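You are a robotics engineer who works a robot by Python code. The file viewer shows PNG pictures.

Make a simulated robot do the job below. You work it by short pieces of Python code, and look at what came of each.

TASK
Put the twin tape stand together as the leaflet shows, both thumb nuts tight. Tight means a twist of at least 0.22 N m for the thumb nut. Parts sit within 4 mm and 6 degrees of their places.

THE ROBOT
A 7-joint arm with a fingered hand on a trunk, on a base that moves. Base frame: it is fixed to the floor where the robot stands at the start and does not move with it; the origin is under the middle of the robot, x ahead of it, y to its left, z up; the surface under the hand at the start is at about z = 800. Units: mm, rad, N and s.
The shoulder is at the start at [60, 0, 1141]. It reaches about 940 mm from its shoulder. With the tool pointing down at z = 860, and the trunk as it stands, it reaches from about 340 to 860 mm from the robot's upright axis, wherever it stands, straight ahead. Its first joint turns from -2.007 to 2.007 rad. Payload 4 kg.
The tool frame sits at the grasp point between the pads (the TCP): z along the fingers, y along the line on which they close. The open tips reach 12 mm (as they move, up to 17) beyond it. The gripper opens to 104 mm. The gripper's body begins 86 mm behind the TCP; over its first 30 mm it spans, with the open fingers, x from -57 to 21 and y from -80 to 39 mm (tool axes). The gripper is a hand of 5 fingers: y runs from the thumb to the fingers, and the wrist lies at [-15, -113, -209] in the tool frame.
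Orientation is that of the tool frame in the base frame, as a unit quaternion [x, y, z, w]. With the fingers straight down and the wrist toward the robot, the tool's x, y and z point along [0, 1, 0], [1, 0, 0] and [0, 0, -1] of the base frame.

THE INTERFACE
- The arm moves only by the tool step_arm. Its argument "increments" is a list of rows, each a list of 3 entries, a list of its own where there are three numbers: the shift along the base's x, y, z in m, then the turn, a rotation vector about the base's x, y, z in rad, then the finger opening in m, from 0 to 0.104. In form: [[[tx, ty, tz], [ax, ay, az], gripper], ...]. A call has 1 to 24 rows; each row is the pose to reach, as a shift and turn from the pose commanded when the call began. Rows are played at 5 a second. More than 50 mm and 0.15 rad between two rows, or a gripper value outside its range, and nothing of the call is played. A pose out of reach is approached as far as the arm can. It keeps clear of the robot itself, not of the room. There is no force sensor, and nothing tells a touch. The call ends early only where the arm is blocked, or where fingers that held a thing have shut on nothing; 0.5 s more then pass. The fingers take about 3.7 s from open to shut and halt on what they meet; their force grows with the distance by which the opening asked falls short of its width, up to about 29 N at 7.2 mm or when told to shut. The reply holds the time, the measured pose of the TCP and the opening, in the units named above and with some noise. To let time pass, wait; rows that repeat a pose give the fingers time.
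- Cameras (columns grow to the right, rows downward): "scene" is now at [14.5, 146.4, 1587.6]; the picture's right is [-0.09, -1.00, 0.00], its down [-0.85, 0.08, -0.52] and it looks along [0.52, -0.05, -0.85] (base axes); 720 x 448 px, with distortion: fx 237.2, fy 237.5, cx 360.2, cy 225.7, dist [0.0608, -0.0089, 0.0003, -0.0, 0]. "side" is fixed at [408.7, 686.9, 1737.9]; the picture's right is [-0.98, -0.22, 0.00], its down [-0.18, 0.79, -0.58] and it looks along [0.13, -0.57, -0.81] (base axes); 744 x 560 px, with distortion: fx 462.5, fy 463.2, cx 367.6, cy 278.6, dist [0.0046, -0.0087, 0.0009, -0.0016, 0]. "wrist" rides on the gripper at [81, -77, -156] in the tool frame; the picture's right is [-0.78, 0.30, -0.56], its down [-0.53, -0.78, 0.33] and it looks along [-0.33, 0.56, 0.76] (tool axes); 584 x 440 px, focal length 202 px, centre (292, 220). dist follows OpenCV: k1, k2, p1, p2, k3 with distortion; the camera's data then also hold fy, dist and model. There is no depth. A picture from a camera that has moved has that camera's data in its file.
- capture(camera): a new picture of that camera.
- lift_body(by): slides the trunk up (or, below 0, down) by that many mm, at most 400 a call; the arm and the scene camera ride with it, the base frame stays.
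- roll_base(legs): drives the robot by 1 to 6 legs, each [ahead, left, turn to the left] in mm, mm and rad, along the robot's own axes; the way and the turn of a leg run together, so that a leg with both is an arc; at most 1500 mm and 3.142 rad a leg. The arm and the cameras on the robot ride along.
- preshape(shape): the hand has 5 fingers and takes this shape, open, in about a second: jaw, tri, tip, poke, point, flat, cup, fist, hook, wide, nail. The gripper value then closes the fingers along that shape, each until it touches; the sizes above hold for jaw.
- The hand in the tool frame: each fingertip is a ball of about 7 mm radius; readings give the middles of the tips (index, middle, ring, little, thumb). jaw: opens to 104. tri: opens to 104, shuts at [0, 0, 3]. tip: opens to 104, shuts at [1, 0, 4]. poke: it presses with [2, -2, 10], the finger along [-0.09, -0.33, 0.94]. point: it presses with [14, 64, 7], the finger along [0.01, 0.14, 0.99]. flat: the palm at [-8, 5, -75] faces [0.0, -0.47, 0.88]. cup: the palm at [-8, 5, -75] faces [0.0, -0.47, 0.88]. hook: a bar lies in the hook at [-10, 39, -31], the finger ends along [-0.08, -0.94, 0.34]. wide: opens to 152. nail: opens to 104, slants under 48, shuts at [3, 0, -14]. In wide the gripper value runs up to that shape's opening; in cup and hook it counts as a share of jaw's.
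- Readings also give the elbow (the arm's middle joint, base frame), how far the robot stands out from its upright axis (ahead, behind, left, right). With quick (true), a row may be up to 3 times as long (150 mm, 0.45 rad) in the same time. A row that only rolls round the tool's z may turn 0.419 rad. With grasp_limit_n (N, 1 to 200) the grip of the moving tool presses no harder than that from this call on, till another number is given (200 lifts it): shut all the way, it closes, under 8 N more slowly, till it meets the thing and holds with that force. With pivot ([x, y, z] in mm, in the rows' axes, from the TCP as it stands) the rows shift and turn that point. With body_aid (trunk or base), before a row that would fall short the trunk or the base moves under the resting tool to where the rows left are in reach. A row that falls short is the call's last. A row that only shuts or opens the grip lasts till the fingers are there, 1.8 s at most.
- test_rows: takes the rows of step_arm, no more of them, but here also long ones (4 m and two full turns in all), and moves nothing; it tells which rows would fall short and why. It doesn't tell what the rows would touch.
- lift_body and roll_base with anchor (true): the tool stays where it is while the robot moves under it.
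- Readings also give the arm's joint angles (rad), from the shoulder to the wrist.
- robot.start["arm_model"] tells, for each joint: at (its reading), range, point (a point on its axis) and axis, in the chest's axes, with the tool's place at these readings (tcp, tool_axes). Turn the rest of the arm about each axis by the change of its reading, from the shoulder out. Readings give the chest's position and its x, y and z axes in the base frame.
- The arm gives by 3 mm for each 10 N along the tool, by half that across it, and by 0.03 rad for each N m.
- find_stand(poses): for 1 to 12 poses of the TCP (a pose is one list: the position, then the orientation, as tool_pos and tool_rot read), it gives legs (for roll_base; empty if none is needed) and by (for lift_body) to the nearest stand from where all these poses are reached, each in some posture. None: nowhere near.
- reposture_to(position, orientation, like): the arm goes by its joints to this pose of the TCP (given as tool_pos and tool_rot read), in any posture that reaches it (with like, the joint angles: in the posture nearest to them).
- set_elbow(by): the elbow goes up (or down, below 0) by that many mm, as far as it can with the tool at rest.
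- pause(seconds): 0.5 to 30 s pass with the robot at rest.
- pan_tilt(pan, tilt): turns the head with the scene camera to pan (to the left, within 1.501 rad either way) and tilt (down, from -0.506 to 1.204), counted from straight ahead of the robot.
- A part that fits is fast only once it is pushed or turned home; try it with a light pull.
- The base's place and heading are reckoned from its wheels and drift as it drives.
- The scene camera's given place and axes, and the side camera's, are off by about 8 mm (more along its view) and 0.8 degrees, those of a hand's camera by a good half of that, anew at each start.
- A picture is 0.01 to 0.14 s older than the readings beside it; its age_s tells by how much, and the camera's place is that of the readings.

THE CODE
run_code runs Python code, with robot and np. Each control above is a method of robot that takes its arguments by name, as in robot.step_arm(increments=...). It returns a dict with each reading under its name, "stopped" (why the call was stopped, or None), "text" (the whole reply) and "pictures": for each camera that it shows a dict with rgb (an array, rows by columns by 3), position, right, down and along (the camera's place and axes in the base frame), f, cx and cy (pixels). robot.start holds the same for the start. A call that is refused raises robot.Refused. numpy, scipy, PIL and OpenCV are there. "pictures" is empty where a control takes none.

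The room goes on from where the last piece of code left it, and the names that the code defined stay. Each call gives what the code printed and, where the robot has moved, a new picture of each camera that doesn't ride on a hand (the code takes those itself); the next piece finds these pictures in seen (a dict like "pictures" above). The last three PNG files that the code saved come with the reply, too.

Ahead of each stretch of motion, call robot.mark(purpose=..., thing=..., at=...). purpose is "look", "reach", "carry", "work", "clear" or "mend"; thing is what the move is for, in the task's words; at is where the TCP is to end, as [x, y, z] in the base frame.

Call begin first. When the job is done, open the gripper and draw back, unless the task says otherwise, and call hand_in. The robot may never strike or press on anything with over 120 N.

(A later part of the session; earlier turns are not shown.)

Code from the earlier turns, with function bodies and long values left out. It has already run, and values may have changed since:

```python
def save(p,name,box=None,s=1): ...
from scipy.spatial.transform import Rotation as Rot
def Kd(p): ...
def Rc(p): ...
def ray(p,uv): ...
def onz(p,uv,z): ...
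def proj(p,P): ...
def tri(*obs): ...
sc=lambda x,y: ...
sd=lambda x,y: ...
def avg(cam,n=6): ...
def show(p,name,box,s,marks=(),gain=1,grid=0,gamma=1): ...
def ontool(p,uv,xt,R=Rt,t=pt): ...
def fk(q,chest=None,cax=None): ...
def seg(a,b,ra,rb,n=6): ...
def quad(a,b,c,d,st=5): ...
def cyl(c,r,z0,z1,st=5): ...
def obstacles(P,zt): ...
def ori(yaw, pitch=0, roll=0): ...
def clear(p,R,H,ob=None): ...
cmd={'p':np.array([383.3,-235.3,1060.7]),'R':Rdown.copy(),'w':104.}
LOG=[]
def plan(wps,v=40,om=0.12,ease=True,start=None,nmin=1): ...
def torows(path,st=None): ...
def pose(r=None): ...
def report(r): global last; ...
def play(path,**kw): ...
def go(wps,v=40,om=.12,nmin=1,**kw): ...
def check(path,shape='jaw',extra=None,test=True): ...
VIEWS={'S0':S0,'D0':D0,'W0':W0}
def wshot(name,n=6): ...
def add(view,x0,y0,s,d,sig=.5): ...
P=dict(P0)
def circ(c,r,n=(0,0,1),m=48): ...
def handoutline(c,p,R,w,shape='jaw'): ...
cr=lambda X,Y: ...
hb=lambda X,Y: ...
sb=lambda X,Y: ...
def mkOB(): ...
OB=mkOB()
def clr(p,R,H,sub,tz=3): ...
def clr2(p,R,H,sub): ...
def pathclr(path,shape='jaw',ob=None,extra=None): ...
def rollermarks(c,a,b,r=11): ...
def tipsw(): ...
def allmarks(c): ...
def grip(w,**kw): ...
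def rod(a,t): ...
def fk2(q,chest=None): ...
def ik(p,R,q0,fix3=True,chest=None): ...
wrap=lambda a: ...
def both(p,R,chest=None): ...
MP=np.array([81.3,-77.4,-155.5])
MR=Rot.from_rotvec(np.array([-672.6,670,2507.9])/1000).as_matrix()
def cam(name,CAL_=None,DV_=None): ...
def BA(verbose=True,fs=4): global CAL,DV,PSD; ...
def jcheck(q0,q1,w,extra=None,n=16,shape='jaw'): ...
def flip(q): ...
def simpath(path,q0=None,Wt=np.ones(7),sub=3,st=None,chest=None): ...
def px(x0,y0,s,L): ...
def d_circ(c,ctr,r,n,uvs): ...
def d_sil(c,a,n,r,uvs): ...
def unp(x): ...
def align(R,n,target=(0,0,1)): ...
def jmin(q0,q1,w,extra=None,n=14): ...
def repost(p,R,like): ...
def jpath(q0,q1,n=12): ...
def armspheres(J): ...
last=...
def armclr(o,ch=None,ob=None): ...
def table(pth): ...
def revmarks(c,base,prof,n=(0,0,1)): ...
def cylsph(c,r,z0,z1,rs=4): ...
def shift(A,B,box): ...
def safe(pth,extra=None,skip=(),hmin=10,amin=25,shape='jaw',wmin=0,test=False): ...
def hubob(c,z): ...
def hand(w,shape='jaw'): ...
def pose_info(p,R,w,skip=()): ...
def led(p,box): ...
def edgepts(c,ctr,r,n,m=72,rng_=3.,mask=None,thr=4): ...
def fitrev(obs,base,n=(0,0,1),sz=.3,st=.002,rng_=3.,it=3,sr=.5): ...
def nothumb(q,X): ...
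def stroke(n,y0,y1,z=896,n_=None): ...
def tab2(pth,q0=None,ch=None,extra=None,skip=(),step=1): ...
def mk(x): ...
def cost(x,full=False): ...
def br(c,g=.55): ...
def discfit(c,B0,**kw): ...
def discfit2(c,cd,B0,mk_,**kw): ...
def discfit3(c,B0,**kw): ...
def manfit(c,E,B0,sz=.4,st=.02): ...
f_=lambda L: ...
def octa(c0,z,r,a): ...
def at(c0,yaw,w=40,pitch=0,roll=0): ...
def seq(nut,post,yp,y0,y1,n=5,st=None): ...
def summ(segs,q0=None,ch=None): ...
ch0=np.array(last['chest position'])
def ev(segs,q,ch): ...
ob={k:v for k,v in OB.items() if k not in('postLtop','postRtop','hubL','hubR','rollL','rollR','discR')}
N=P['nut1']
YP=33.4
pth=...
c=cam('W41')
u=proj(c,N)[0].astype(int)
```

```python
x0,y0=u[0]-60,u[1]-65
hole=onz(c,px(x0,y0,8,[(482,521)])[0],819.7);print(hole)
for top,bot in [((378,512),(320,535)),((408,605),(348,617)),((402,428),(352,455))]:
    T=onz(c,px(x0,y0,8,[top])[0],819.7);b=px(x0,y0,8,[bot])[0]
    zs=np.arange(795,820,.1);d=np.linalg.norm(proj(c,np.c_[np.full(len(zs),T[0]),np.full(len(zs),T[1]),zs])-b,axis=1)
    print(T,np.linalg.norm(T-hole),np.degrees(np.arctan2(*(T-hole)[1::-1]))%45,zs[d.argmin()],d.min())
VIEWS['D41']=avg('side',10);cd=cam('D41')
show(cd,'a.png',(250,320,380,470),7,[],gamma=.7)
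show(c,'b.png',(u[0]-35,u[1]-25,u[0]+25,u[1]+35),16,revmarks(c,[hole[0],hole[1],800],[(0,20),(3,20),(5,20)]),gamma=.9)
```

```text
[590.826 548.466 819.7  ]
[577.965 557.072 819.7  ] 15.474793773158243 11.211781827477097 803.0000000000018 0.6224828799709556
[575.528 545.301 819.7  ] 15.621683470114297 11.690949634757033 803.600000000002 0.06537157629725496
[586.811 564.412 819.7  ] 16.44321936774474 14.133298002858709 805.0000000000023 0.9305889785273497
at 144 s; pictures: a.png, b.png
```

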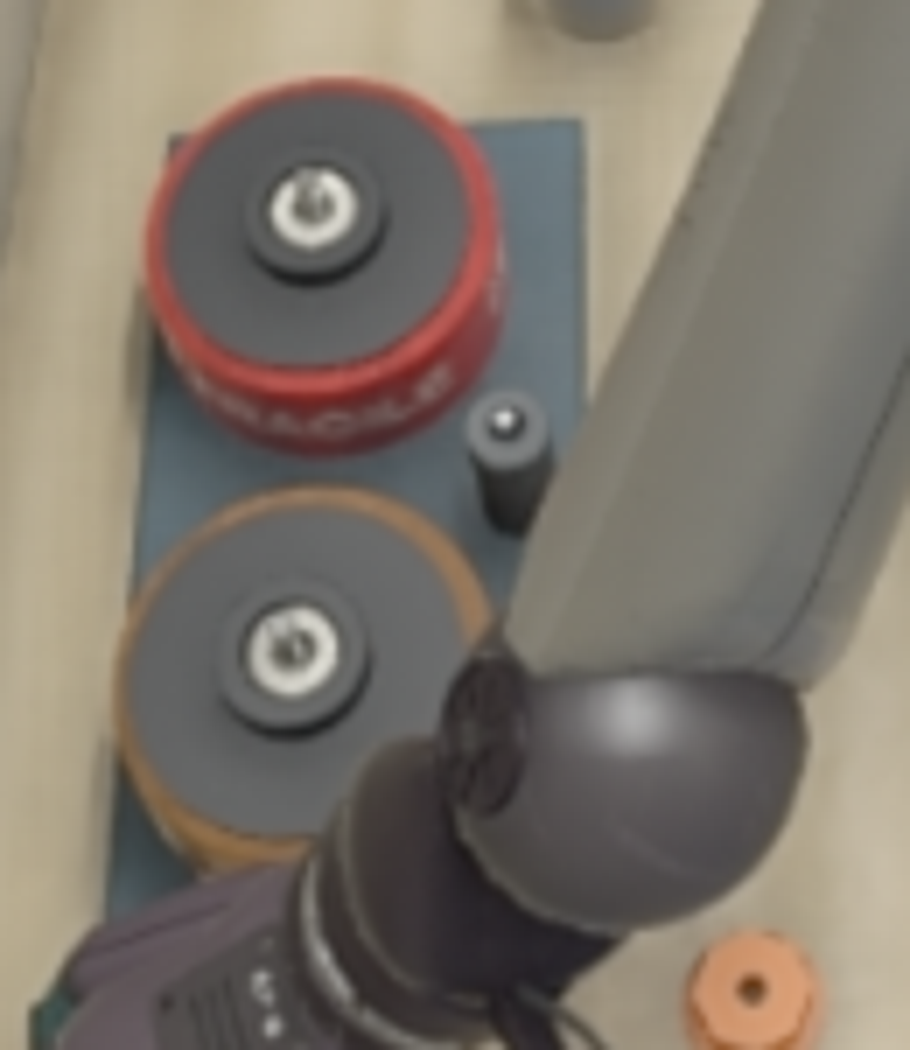

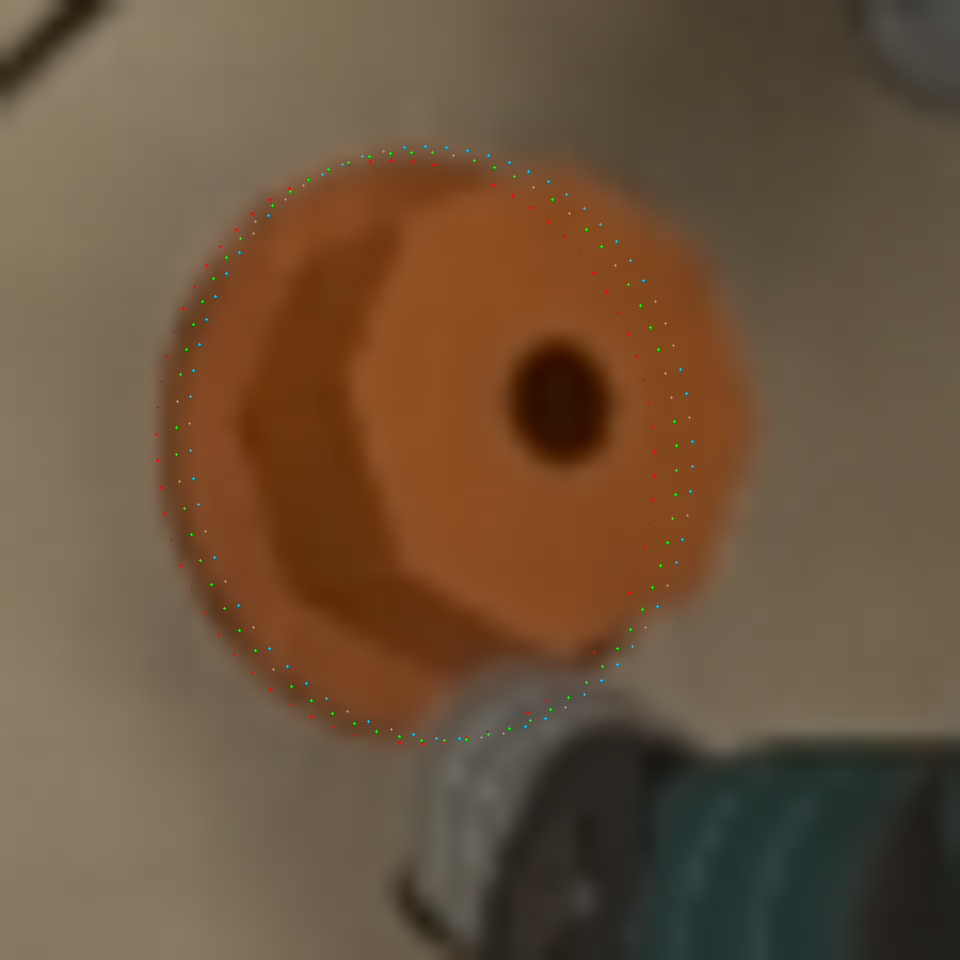

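```python
Rg=ori(YP,1.5,0)
go([([589.2,549.2,816.2],Rg,40)],v=12)
grip(18,grasp_limit_n=12)
wshot('W42');c=cam('W42')
u=proj(c,N)[0].astype(int);print(u)
NB=np.array([590.8,548.3,800]);NP=[(0,20),(4,20),(20,3.9)]
show(c,'a.png',(u[0]-50,u[1]-50,u[0]+60,u[1]+50),10,[proj(c,octa(NB,820,16,11.3)),proj(c,tipsw())]+revmarks(c,NB,NP),gamma=.7)
```

```text
t 145.1 pos [589.  551.  817.7] err [-0.2  1.8  1.5] roterr [-0.006  0.004 -0.002] w 40.8 stopped None 
  q [-0.738, 1.552, 0.45, 0.916, -1.716, 0.456, 1.559] elbow [419.8, 236.4, 1273.3] chest [100.1, 2.6, 1263.6]
t 146.5 pos [588.7 550.9 817.2] err [-0.5  1.7  1. ] roterr [-0.006  0.004 -0.002] w 24.3 stopped None 
  q [-0.738, 1.552, 0.45, 0.916, -1.717, 0.456, 1.56] elbow [415.6, 239.5, 1269.7] chest [100.1, 2.6, 1263.6]
  tips [[6.6, 18.9, 4.1], [-11.1, 20.1, 3.4], [-28.4, 14.4, 1.0], [-43.6, 15.7, -11.9], [0.1, -18.7, 3.1]]
[298 265]
at 147 s; pictures: scene, side, a.png
```

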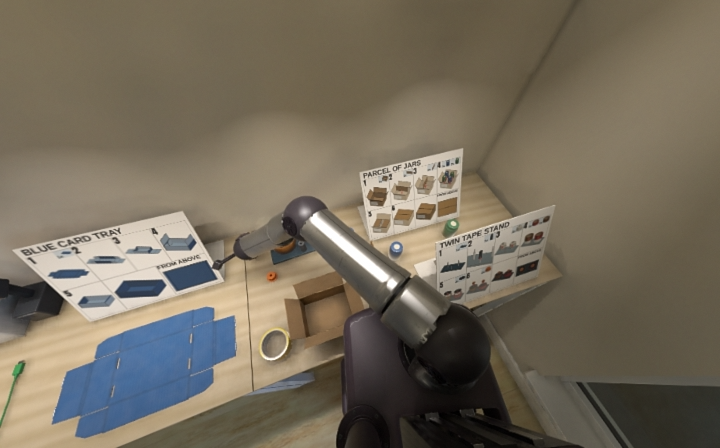

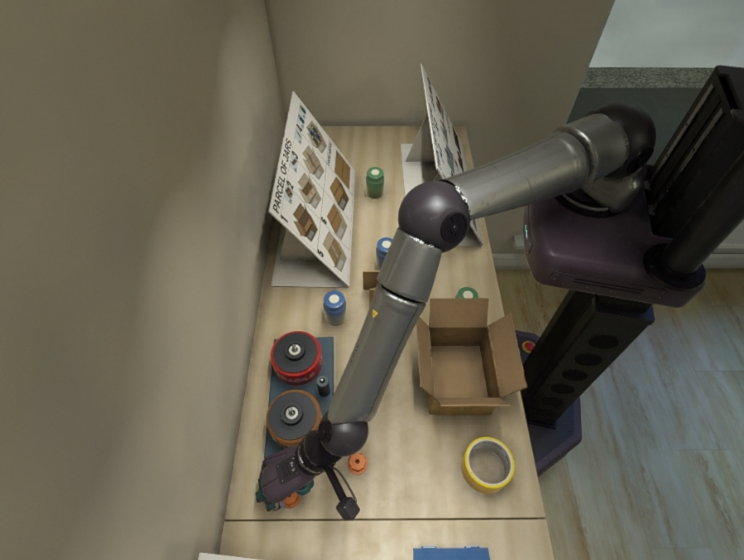

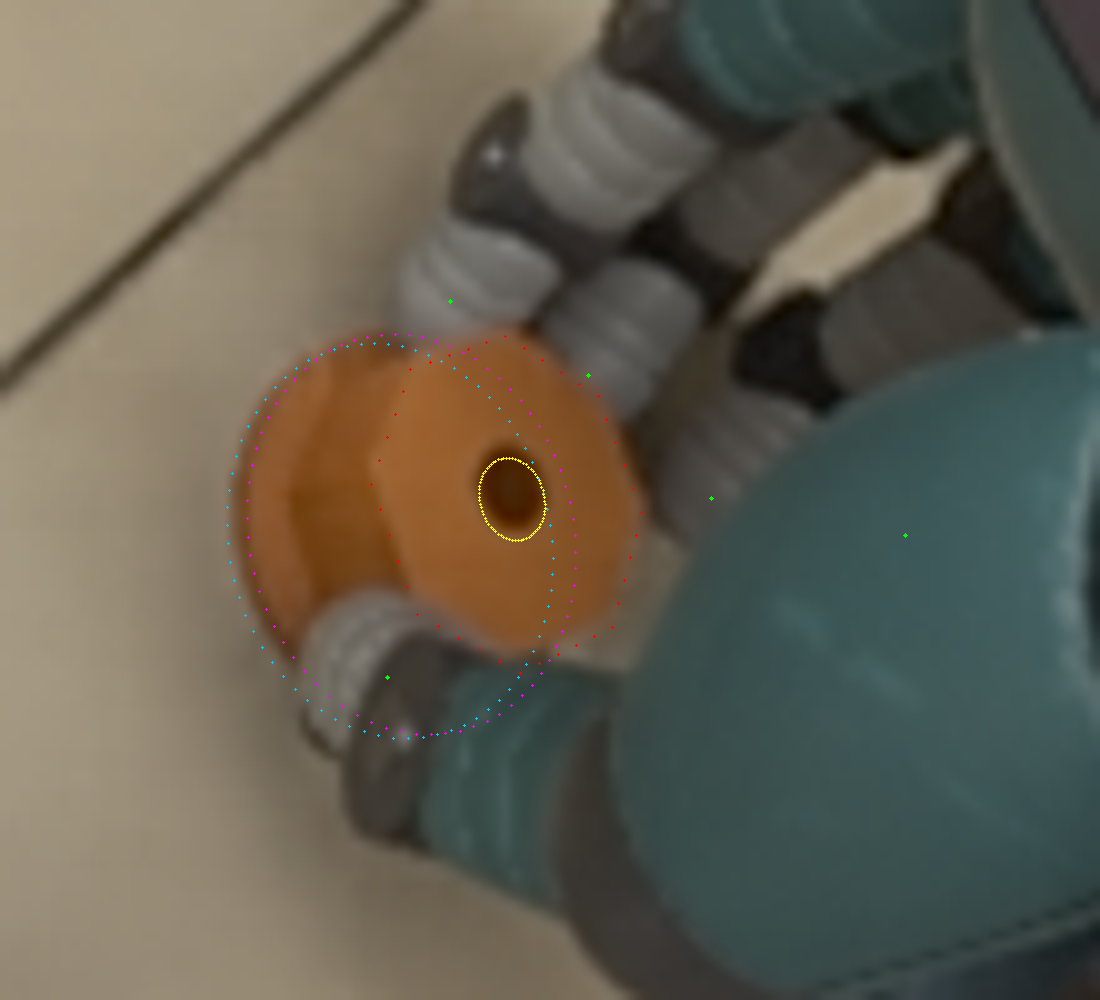

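```python
QL=np.array([620.1,420.8])
CEN=np.array([-2.5,1.0,0.])
p0=cmd['p'].copy()
tg=at([QL[0]+.5,QL[1]-.8,926],40,18,1.5)
pth=plan([(p0+[0,0,45],Rg),(p0+[3,-14,100],ori(35,1.5)),(tg[0]+[-8,35,14],ori(39,1.5)),(tg[0]+[-1,4,8],tg[1]),tg],v=32)
NUT=cylsph([0,0],20,-3,17.5)+[-2.5,1,0,0]
for p,R,w_ in pth: print(p.round(),clr2(p,R,np.vstack([hand(24),NUT]),{k:OB[k] for k in('postLtop','hubL','rollL')}))
assert safe(pth,extra=NUT,skip=('postLtop','hubL','nut1'),wmin=24)
robot.mark(purpose='carry',thing='thumb nut',at=[float(tg[0][0]),float(tg[0][1]),915.])
play(pth);OB.pop('nut1')
wshot('W43');c=cam('W43');VIEWS['D43']=avg('side',10)
c42=cam('W42')
show(c,'a.png',(228,215,358,335),9,[proj(c42,octa(NB,820,16,11.3)),proj(c,tipsw())]+revmarks(c,[*QL,881.7],[(0,20.5),(0,11),(17.6,3.9)]),gamma=.6)
```

```text
[589. 549. 831.] (46.0, 'rollL')
[589. 549. 861.] (46.3, 'rollL')
[590. 545. 891.] (54.0, 'rollL')
[593. 534. 918.] (55.3, 'rollL')
[598. 508. 931.] (49.4, 'rollL')
[605. 480. 938.] (40.6, 'postLtop')
[612. 451. 940.] (22.4, 'postLtop')
[617. 428. 935.] (17.2, 'postLtop')
[618. 421. 926.] (11.1, 'postLtop')
9 rows arm (inf, 'rflap') hand (38.0, 'plate') limit 0.81 err 0.001 q [-0.39  1.17  0.48  1.47 -2.05  0.31  1.71] elbow [ 456.  126. 1402.]
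t 148.8 pos [615.4 423.6 926.2] err [-2.827  2.327  0.226] roterr [-0.002  0.004 -0.004] w 24.1 stopped None 
  q [-0.4, 1.169, 0.48, 1.471, -2.058, 0.319, 1.726] elbow [451.6, 126.5, 1402.4] chest [100.3, 2.9, 1267.3]
at 149 s; pictures: scene, side, a.png
```

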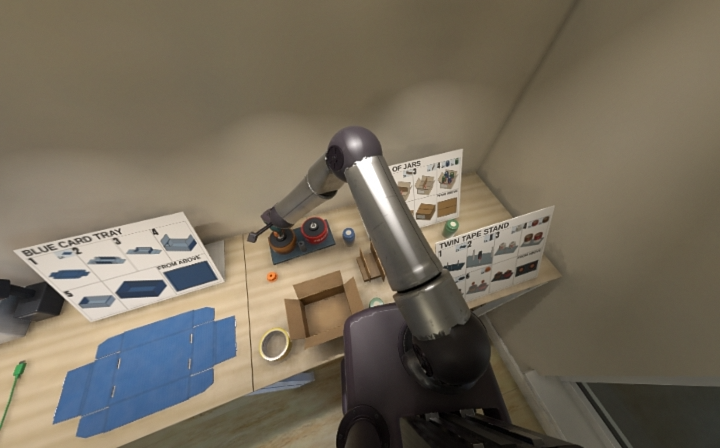

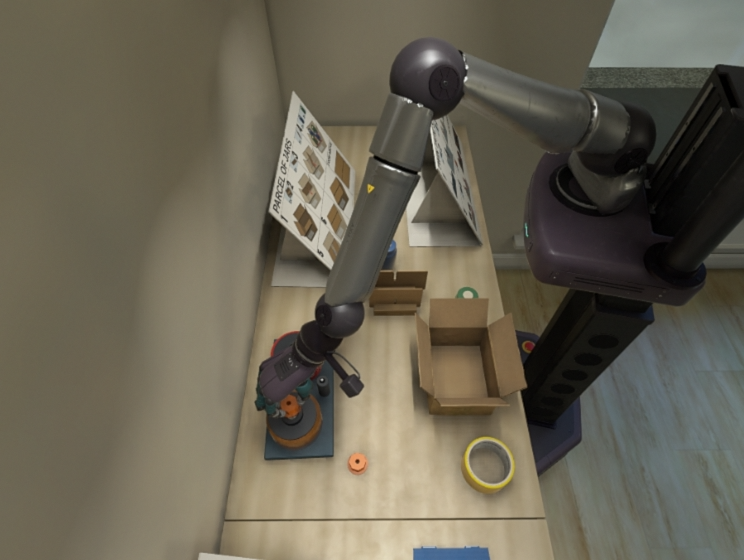

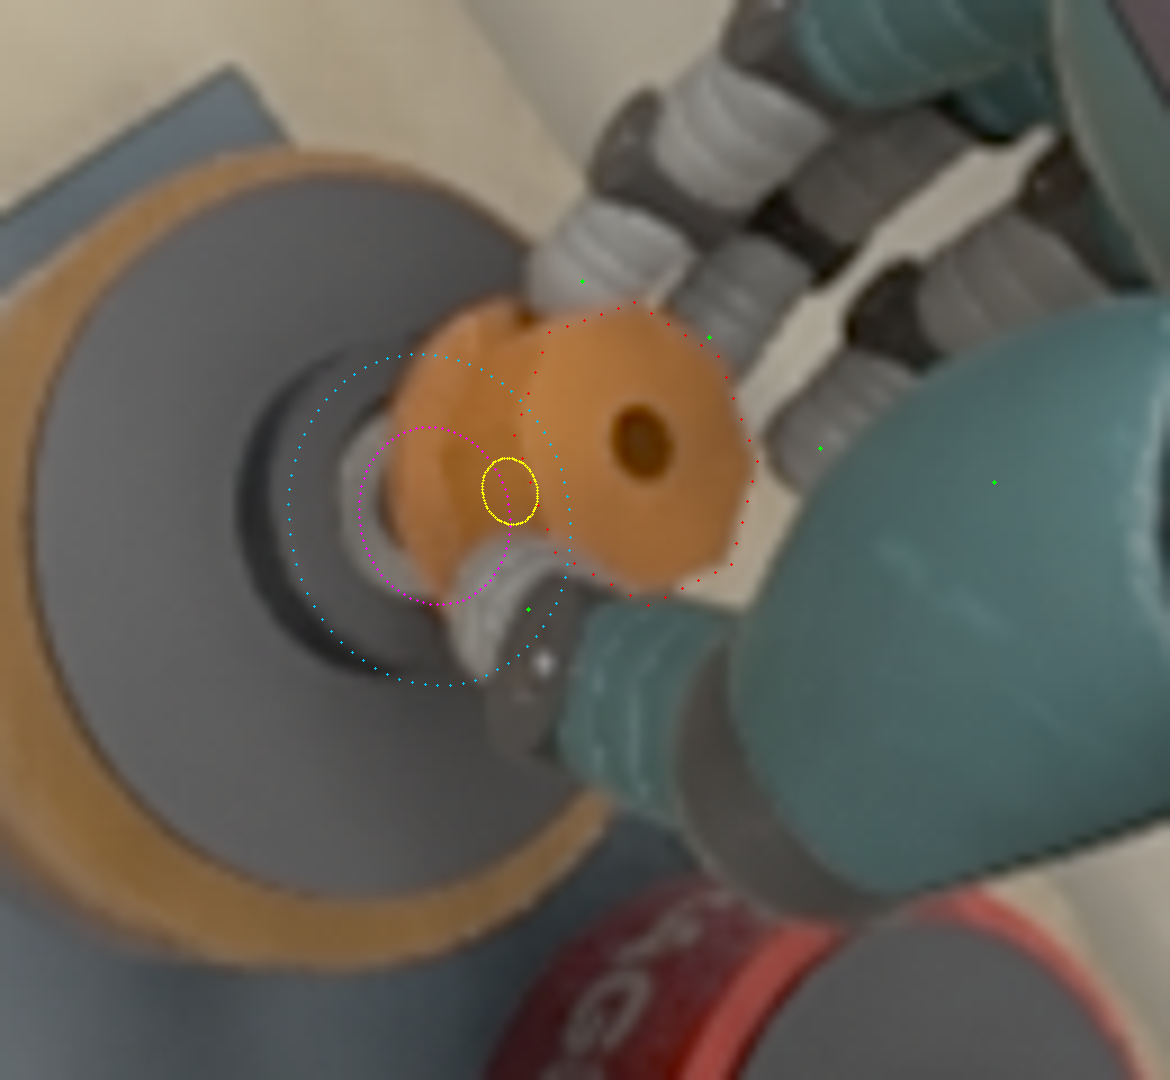

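```python
def fresh(n=8,show_=True):
    rs=[robot.capture(camera='wrist') for i in range(n)]
    if show_: print([k for k in rs[0]])
    return rs
rs=fresh()
for r in rs: print(r.get('t'),r.get('tool_pos'),r.get('tool_rot'),r['pictures']['wrist']['position'])
W=VIEWS['W43'];print(W['position'],W['tp']+W['tR']@MP,W['sd'])
cd=cam('D43')
show(cd,'a.png',(258,378,328,452),14,revmarks(cd,[*QL,881.7],[(0,20.5),(0,11),(17.6,3.9),(47,3.9)]),gamma=.7)
```

```text
['stopped', 'text', 'taken', 'pictures']
None None None [ 500.9  431.2 1078.5]
None None None [ 500.9  431.2 1078.5]
None None None [ 500.9  431.2 1078.5]
None None None [ 500.9  431.2 1078.5]
None None None [ 500.9  431.2 1078.5]
None None None [ 500.9  431.2 1078.5]
None None None [ 500.9  431.2 1078.5]
None None None [ 500.9  431.2 1078.5]
[ 500.9  431.2 1078.5] [ 501.461  434.252 1080.1  ] [0. 0. 0.]
at 149 s; pictures: a.png
```

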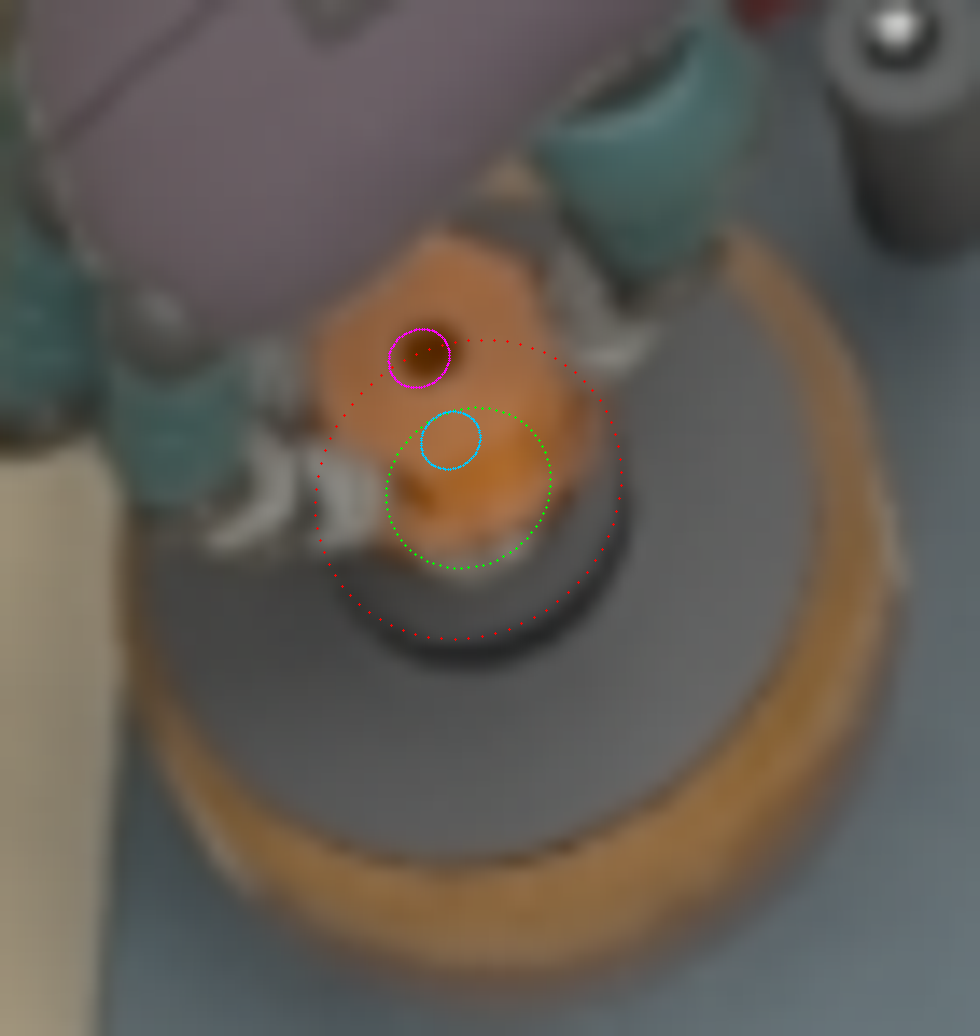

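```python
for k in ['W36','W37','W38','W39','W40','W41','W42','W43']:
    W=VIEWS[k];Rt=Rot.from_matrix(Rc(W)).as_matrix()@MR.T;tp=W['position']-Rt@MP
    print(k,(tp-W['tp']).round(2),Rot.from_matrix(Rt@W['tR'].T).as_rotvec().round(4),'vs cmd',(tp-W['cmd']['p']).round(2),Rot.from_matrix(Rt@W['cmd']['R'].T).as_rotvec().round(4))
print(rs[0]['text'])
```

```text
W36 [-0.95 -0.64  0.02] [ 0.    -0.002 -0.001] vs cmd [-2.11 -1.02 -0.07] [-0.005  0.003  0.001]
W37 [-0.89 -0.22  0.69] [-0.003 -0.    -0.001] vs cmd [-0.32  0.65  3.03] [-0.     0.002  0.002]
W38 [0.71 0.56 0.52] [-0.    -0.001  0.002] vs cmd [-1.07  0.86 -0.32] [-0.008  0.     0.003]
W39 [-1.63  0.21  1.15] [ 0.002 -0.003 -0.002] vs cmd [-2.11  0.91  1.71] [-0.007  0.002 -0.   ]
W40 [-1.63  0.21  1.15] [ 0.002 -0.003 -0.002] vs cmd [-2.11  0.91  1.71] [-0.007  0.002 -0.   ]
W41 [-1.06 -0.33 -0.33] [-0.001 -0.002  0.003] vs cmd [-0.88  0.98 -0.53] [-0.008 -0.002 -0.   ]
W42 [-0.27 -1.32 -1.4 ] [-0.001 -0.003  0.003] vs cmd [-0.77  0.38 -0.4 ] [-0.007  0.     0.001]
W43 [-0.12 -2.7  -1.29] [ 0.001 -0.003  0.001] vs cmd [-2.94 -0.37 -1.07] [-0.001  0.002 -0.002]
taken
at 149 s; pictures: none, as the robot has not moved
```

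```python
def wshot(name,n=6):
    p=avg('wrist',n);tp,tR=pose();Rt=Rot.from_matrix(Rc(p)).as_matrix()@MR.T;t2=p['position']-Rt@MP+[.7,.3,0]
    p['tp']=(tp+t2)/2;p['tR']=Rot.from_rotvec(Rot.from_matrix(Rt@tR.T).as_rotvec()/2+[0,.001,0]).as_matrix()@tR
    p['tips']=np.array(last['fingertips']);p['cmd']=dict(cmd);VIEWS[name]=p;return p
wshot('W43');c=cam('W43');print(c['tp'])
c41=cam('D41')
B,_=fitrev([(br(c41),[(0,11)],None)],[*QL,881.7],rng_=2)
B2,_=fitrev([(br(c41),[(0,11)],None)],[655.2,293.8,881.7],rng_=2)
show(c41,'a.png',(270,392,314,436),22,revmarks(c41,B,[(0,20.5),(0,11),(17.6,3.9)]),gamma=.7)
show(c,'b.png',(248,240,318,296),18,[],gamma=.6)
```

```text
[615.691 422.402 925.553]
fit [619.11 421.01 881.7 ] tilt deg [-0.  0.] dr {(0, 11): np.float64(0.64)} n [72] mad 0.12
fit [654.92 293.39 881.7 ] tilt deg [-0.  0.] dr {(0, 11): np.float64(1.05)} n [72] mad 0.11
at 149 s; pictures: a.png, b.png
```

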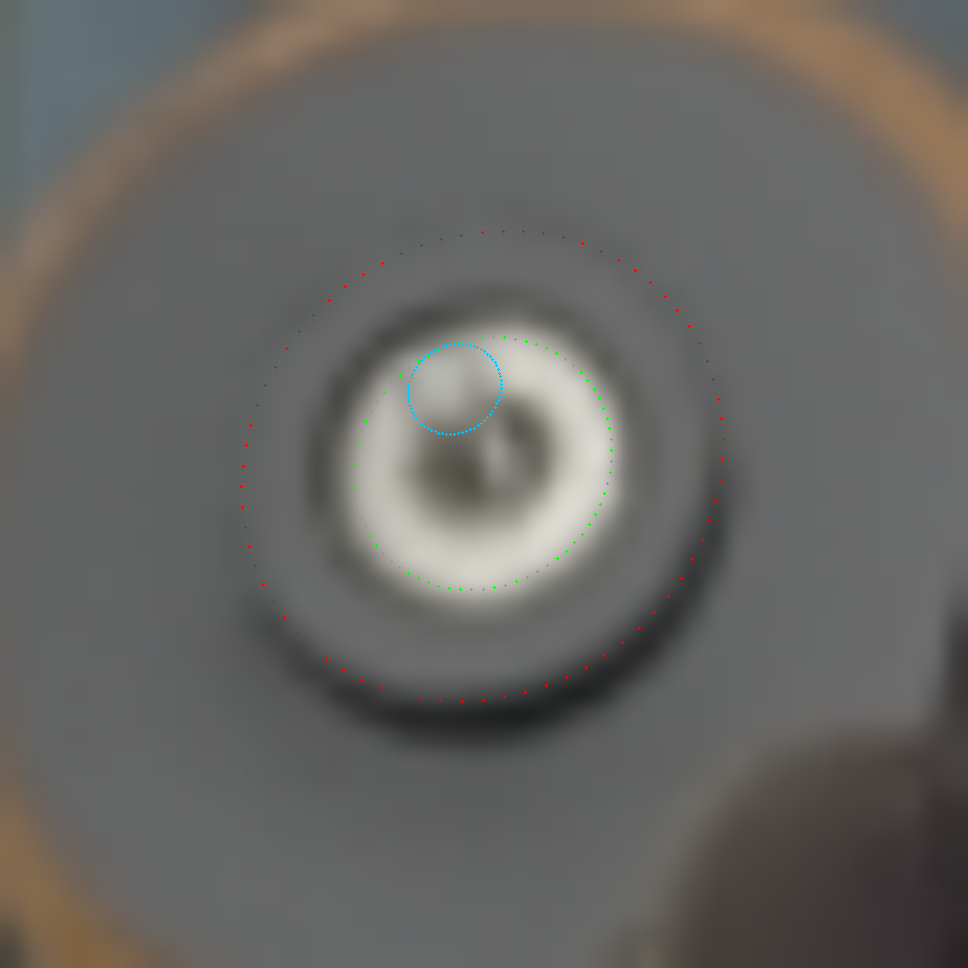

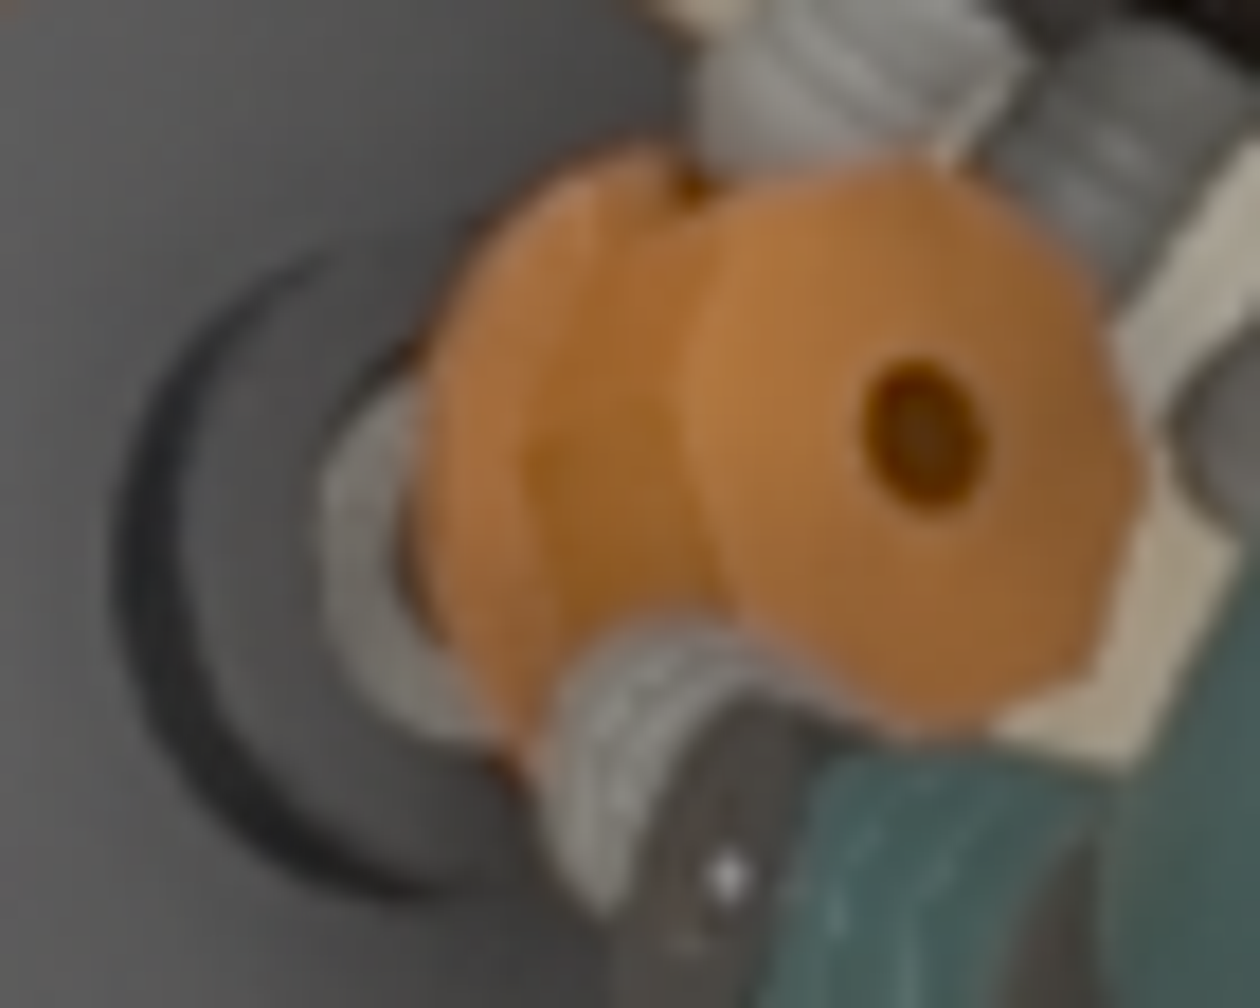

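```python
def holepx(c,u0,r=5):
    g=np.asarray(c['rgb'],float)[...,0];u0=np.array(u0,float)
    for k in range(4):
        Y,X=np.mgrid[:g.shape[0],:g.shape[1]];d=np.hypot(X-u0[0],Y-u0[1]);bg=np.median(g[(d>r)&(d<r+1.5)]);lo=g[d<r].min()
        w_=np.clip((bg*.85+lo*.15-g)/((bg-lo)*.6),0,1)*(d<r);u0=np.array([(w_*X).sum(),(w_*Y).sum()])/w_.sum()
    return u0
f=lambda L:px(248,240,18,L)
Bc,_=manfit(c,[(0,20.5,f([(305,268),(232,342),(190,430),(178,530),(190,630),(232,740),(300,825),(385,875)]))],[*QL,881.7],st=.002,sz=.05)
Bb,_=manfit(c,[(0,11.5,f([(400,377),(350,425),(320,500),(321,590),(352,670),(410,728),(470,748)]))],[*QL,881.7],st=.002,sz=.05)
hw=holepx(c,f([(922,437)])[0],5.5);hd=holepx(cd,px(258,378,14,[(430,354)])[0],3.5)
h42=holepx(c42,[298.6,263.2],5.5);T42=onz(c42,h42,820);t42=c42['tR'].T@(T42-c42['tp']);print('h42',h42,T42,t42,'hw',hw)
for z in [928,929,930]: 
    T=onz(c,hw,z);print(z,'wrist',T,c['tR'].T@(T-c['tp']),'side',onz(cd,hd,z))
T=onz(c,hw,929)
F,_=manfit(c,[(0,20,f([(470,258),(428,350),(412,450),(416,550),(445,650),(490,735),(525,785)]))],T-[0,0,20],st=.002,sz=.05)
print('tilt',np.degrees((T-F)[:2]/20))
show(c,'b.png',(248,240,318,296),18,revmarks(c,T-[0,0,20],[(0,20),(4,20)])+[proj(c,octa(T,929,16,17.9)),proj(c,octa(T,913,16,17.9))],gamma=.6)
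```

```text
[618.35 422.42 881.7 ] [ 0. -0.] [ 0.1  0.1  0.1 -0.1 -0.2 -0.   0.2  0.1  0.   0.  -0. ]
[618.31 422.09 881.7 ] [ 0. -0.] [ 0.4  0.1 -0.2 -0.2 -0.   0.2  0.3  0.   0.  -0. ]
h42 [298.709 263.273] [591.414 549.197 820.   ] [-2.922  1.39  -2.764] hw [299.081 263.863]
928 wrist [618.974 420.309 928.   ] [-3.706  1.235 -2.426] side [619.325 419.43  928.   ]
929 wrist [618.199 420.424 929.   ] [-3.12   0.736 -3.437] side [619.066 419.764 929.   ]
930 wrist [617.425 420.539 930.   ] [-2.534  0.237 -4.447] side [618.808 420.098 930.   ]
[617.86 420.62 909.  ] [ 0. -0.] [ 0.3  0.  -0.2 -0.2 -0.1  0.   0.3  0.   0.  -0. ]
tilt [ 0.96  -0.568]
at 149 s; pictures: b.png
```

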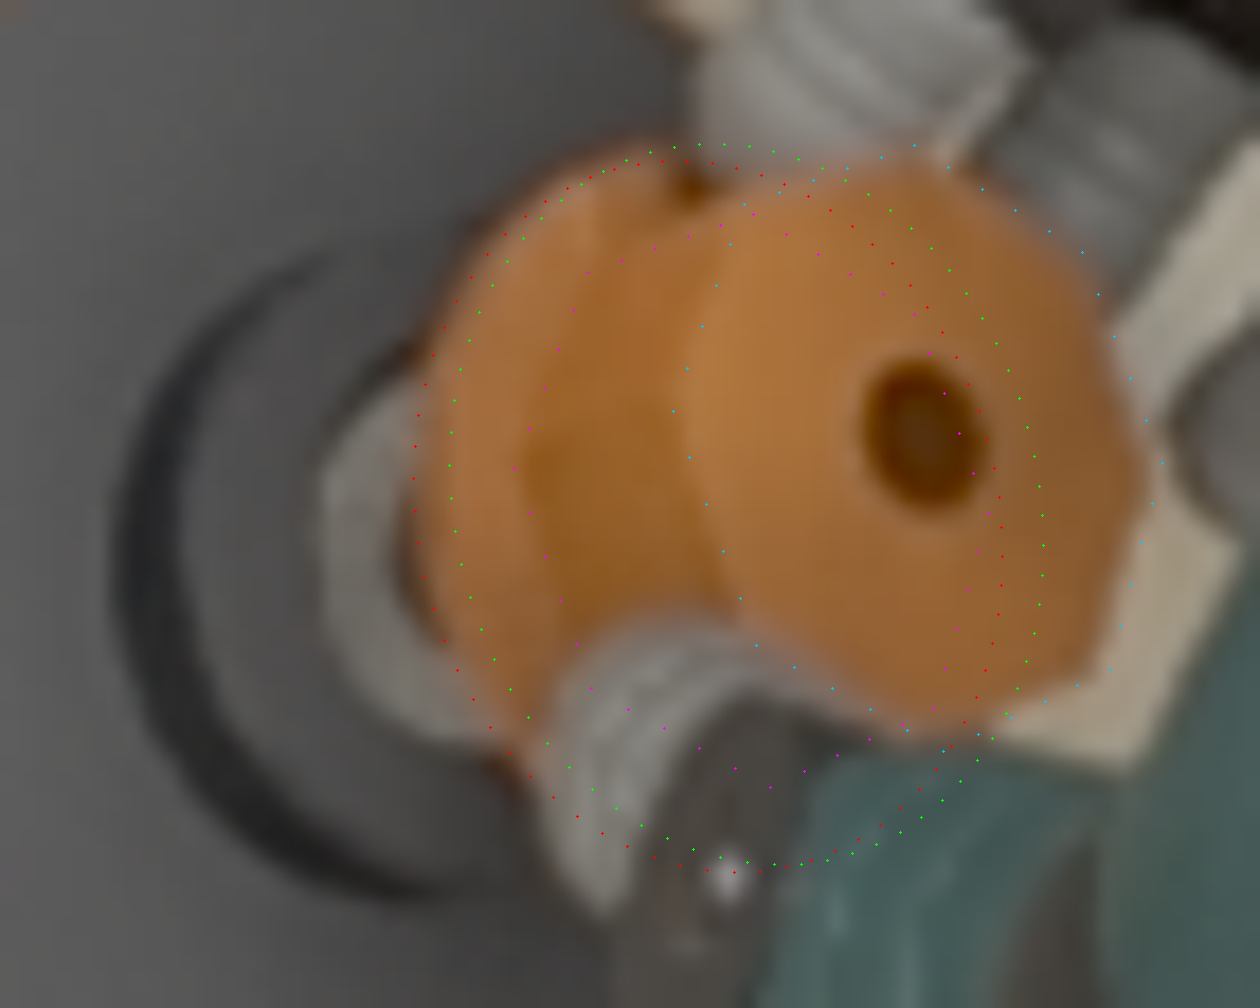

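```python
go([(cmd['p']+[0.1,1.4,-8.5],cmd['R'])],v=6)
def rel(nw,nd,Bside,Q,zt=-3.4,hd0=None):
    wshot(nw);c=cam(nw);VIEWS[nd]=avg('side',10);cd=cam(nd)
    hw_=holepx(c,hw,5.5);z=c['tp'][2]-zt;T=onz(c,hw_,z)
    hd_=holepx(cd,proj(cd,[Bside[0],Bside[1],z])[0],3.5);Td=onz(cd,hd_,z)
    print('hole px',hw_,hd_,'z',z,'wrist',T,'side',Td,'post-nut side',(Bside-Td)[:2])
    return c,cd,T
BL,BR=B.copy(),B2.copy()
c,cd,T=rel('W44','D44',BL,QL)
Bc,_=fitrev([(br(c),[(-10.2,20.5)],lambda q,X:q[0]<266 and q[1]>258)],[618.4,422,881.7],sz=.05,sr=.05,rng_=2)
Dc,_=fitrev([(br(c),[(-10.2,48)],lambda q,X:q[0]<270)],[618.4,422,881.7],sz=.05,sr=1,rng_=3)
c43=cam('W43');D43,_=fitrev([(br(c43),[(-10.2,48)],lambda q,X:q[0]<270)],[618.4,422,881.7],sz=.05,sr=1,rng_=3)
show(c,'b.png',(248,240,318,296),18,revmarks(c,Bc,[(0,20.5),(-10.2,20.5)]),gamma=.6)
```

```text
t 149.8 pos [617.  422.2 918.1] err [-1.327 -0.473  0.626] roterr [-0.003  0.003 -0.004] w 24.1 stopped None 
  q [-0.4, 1.192, 0.483, 1.456, -2.073, 0.325, 1.733] elbow [456.6, 124.3, 1394.7] chest [100.2, 2.9, 1267.3]
hole px [299.081 263.861] [288.108 404.889] z 921.328309354841 wrist [619.562 421.325 921.328] side [619.792 421.278 921.328] post-nut side [-0.681 -0.267]
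fit [619.76 422.05 881.7 ] tilt deg [ 0. -0.] dr {(-10.2, 20.5): np.float64(0.0)} n [21] mad 0.04
fit [619.73 422.1  881.7 ] tilt deg [0. 0.] dr {(-10.2, 48): np.float64(-1.87)} n [32] mad 0.58
fit [619.12 422.6  881.7 ] tilt deg [0. 0.] dr {(-10.2, 48): np.float64(-1.74)} n [33] mad 0.66
at 150 s; pictures: scene, side, b.png
```

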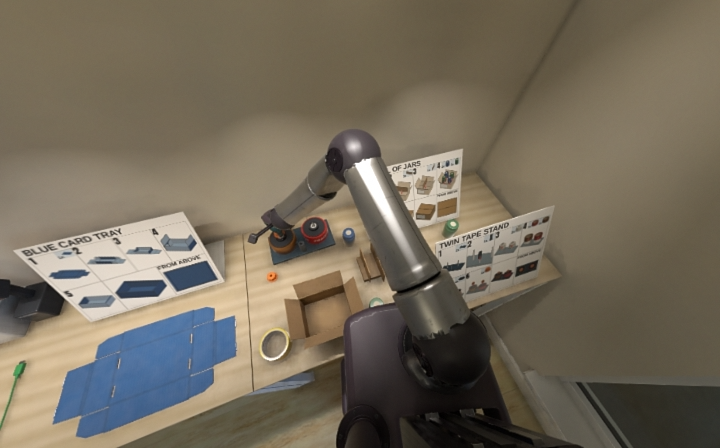

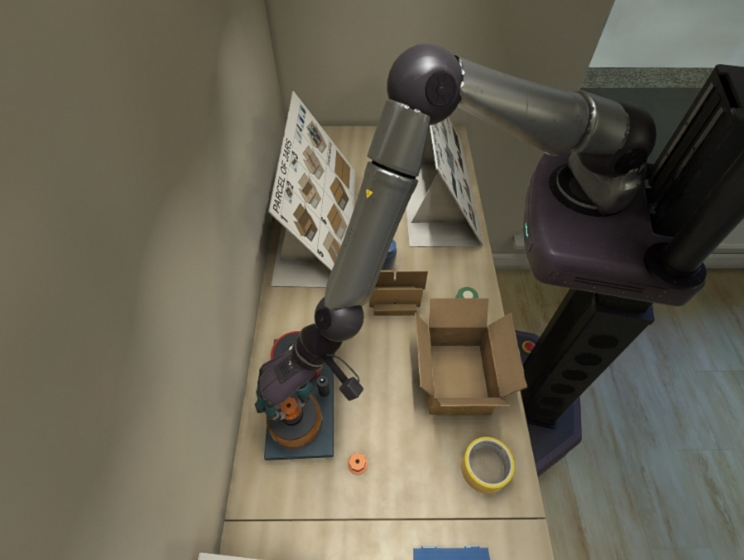

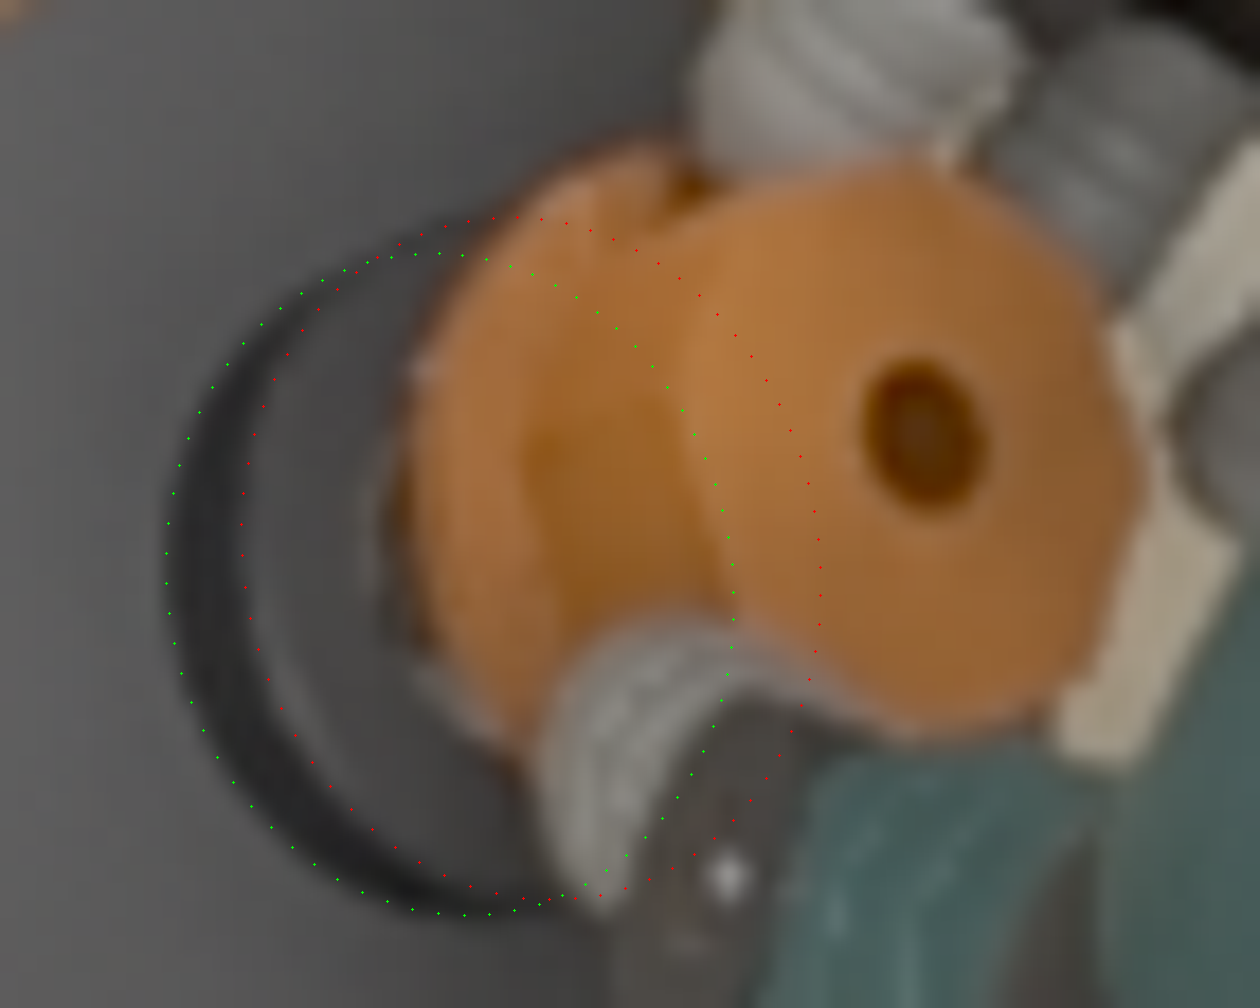

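```python
go([(cmd['p']+[-0.3,0,-5],cmd['R'])],v=3)
c,cd,T=rel('W45','D45',BL,QL)
Bc,_=fitrev([(br(c),[(-10.2,20.5)],lambda q,X:q[0]<268 and q[1]>258)],[619.5,422,881.7],sz=.05,sr=.05,rng_=2)
show(c,'b.png',(248,240,318,296),18,revmarks(c,Bc,[(0,20.5),(-10.2,20.5)]),gamma=.6);print(last['fingertips'])
```

```text
t 150.7 pos [615.4 423.  912.7] err [-2.627  0.327  0.226] roterr [-0.003  0.003 -0.004] w 24.1 stopped None 
  q [-0.394, 1.206, 0.492, 1.45, -2.096, 0.332, 1.744] elbow [458.1, 125.8, 1390.6] chest [100.2, 2.9, 1267.3]
hole px [299.117 263.86 ] [288.672 405.687] z 916.1874075675294 wrist [618.879 420.921 916.187] side [619.632 420.791 916.187] post-nut side [-0.52  0.22]
fit [619.07 421.78 881.7 ] tilt deg [ 0. -0.] dr {(-10.2, 20.5): np.float64(0.0)} n [20] mad 0.04
[[6.4, 17.7, 4.4], [-11.1, 20.1, 3.4], [-28.4, 14.4, 1.0], [-43.6, 15.7, -11.9], [0.1, -18.7, 3.1]]
at 151 s; pictures: scene, side, b.png
```

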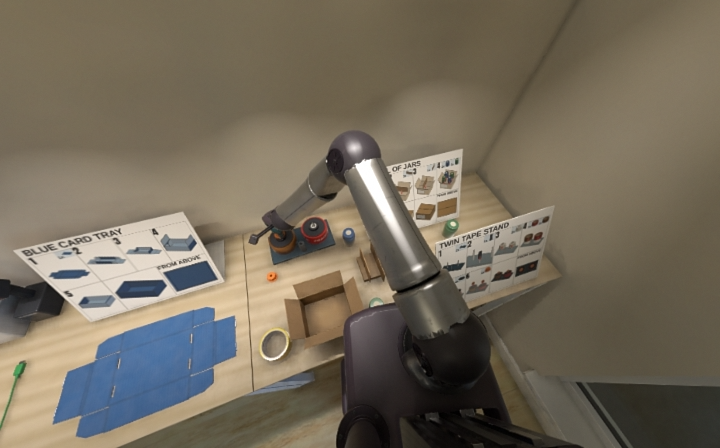

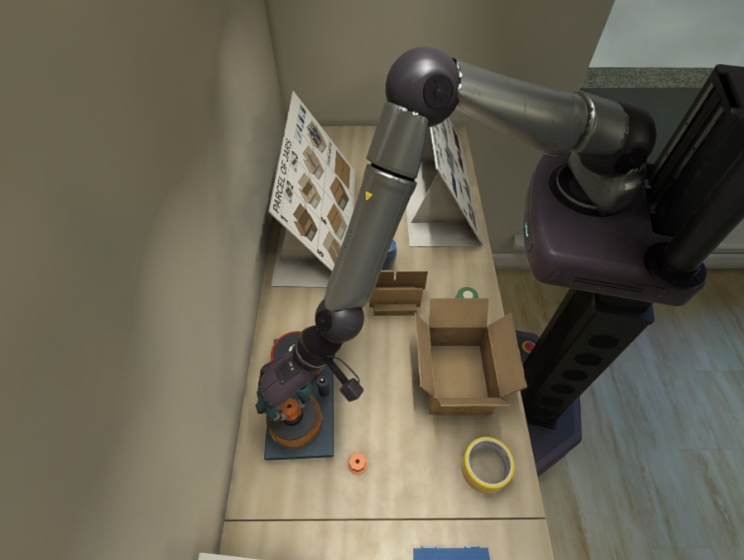

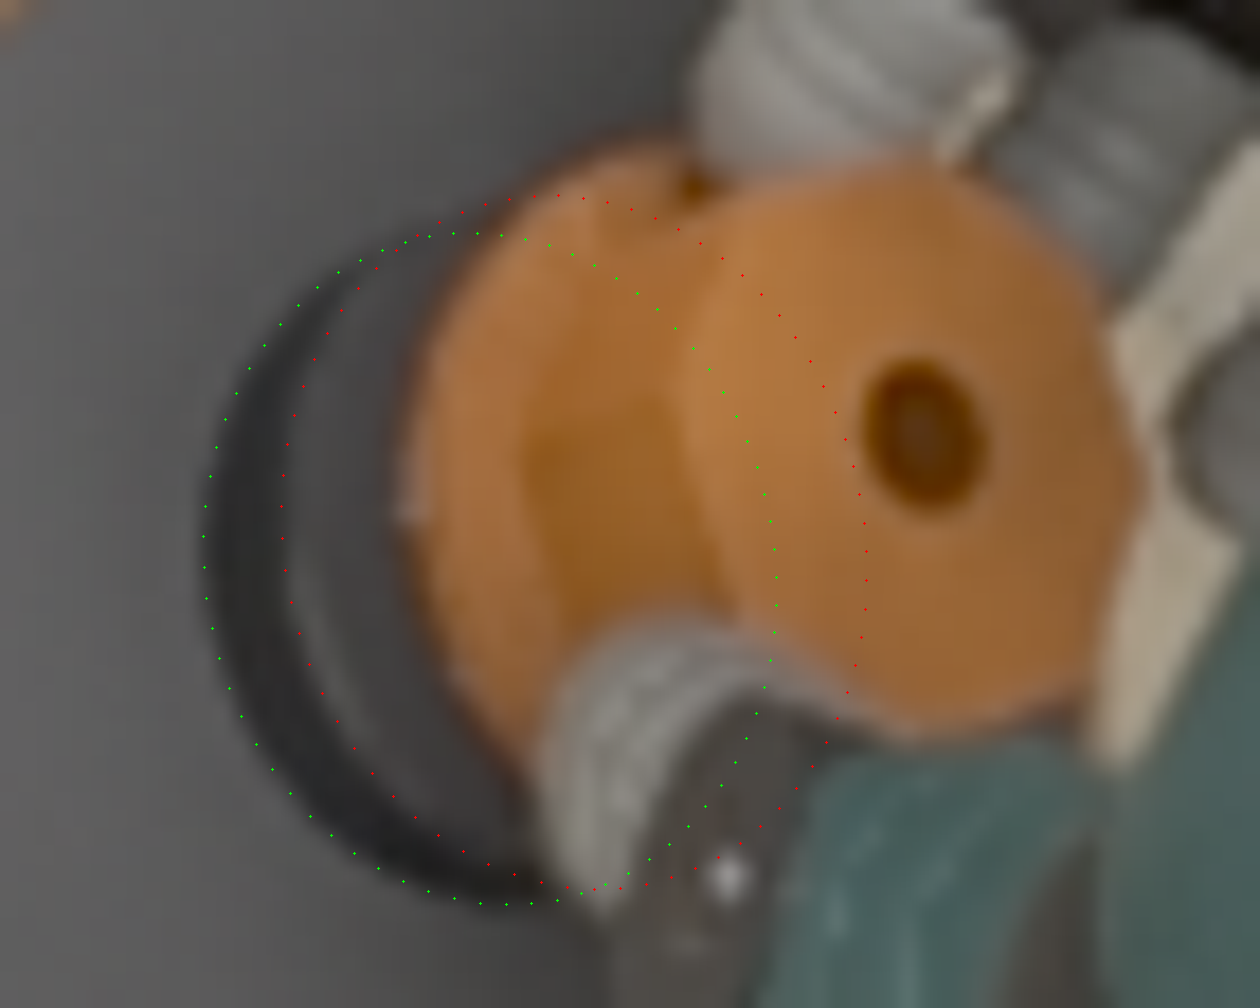

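```python
go([(cmd['p']+[0,0.3,-4.5],cmd['R'])],v=3)
c,cd,T=rel('W46','D46',BL,QL)
Bc,_=fitrev([(br(c),[(-10.2,20.5)],lambda q,X:q[0]<269 and q[1]>258)],[619.5,422,881.7],sz=.05,sr=.05,rng_=2)
show(c,'b.png',(248,240,318,296),18,revmarks(c,Bc,[(0,20.5),(-10.2,20.5)]),gamma=.6);print(last['fingertips'])
```

```text
t 151.4 pos [617.  424.1 908.4] err [-1.027  1.127  0.426] roterr [-0.003  0.003 -0.001] w 24.1 stopped None 
  q [-0.394, 1.218, 0.494, 1.443, -2.107, 0.333, 1.747] elbow [460.7, 123.9, 1387.5] chest [100.2, 2.9, 1267.3]
hole px [299.112 263.873] [288.899 406.796] z 911.8744977202199 wrist [619.152 422.132 911.874] side [619.663 421.278 911.874] post-nut side [-0.552 -0.267]
fit [619.27 422.69 881.7 ] tilt deg [ 0. -0.] dr {(-10.2, 20.5): np.float64(0.0)} n [19] mad 0.04
[[6.4, 17.7, 4.4], [-11.1, 20.1, 3.4], [-28.4, 14.4, 1.0], [-43.6, 15.7, -11.9], [0.1, -18.7, 3.1]]
at 151 s; pictures: scene, side, b.png
```

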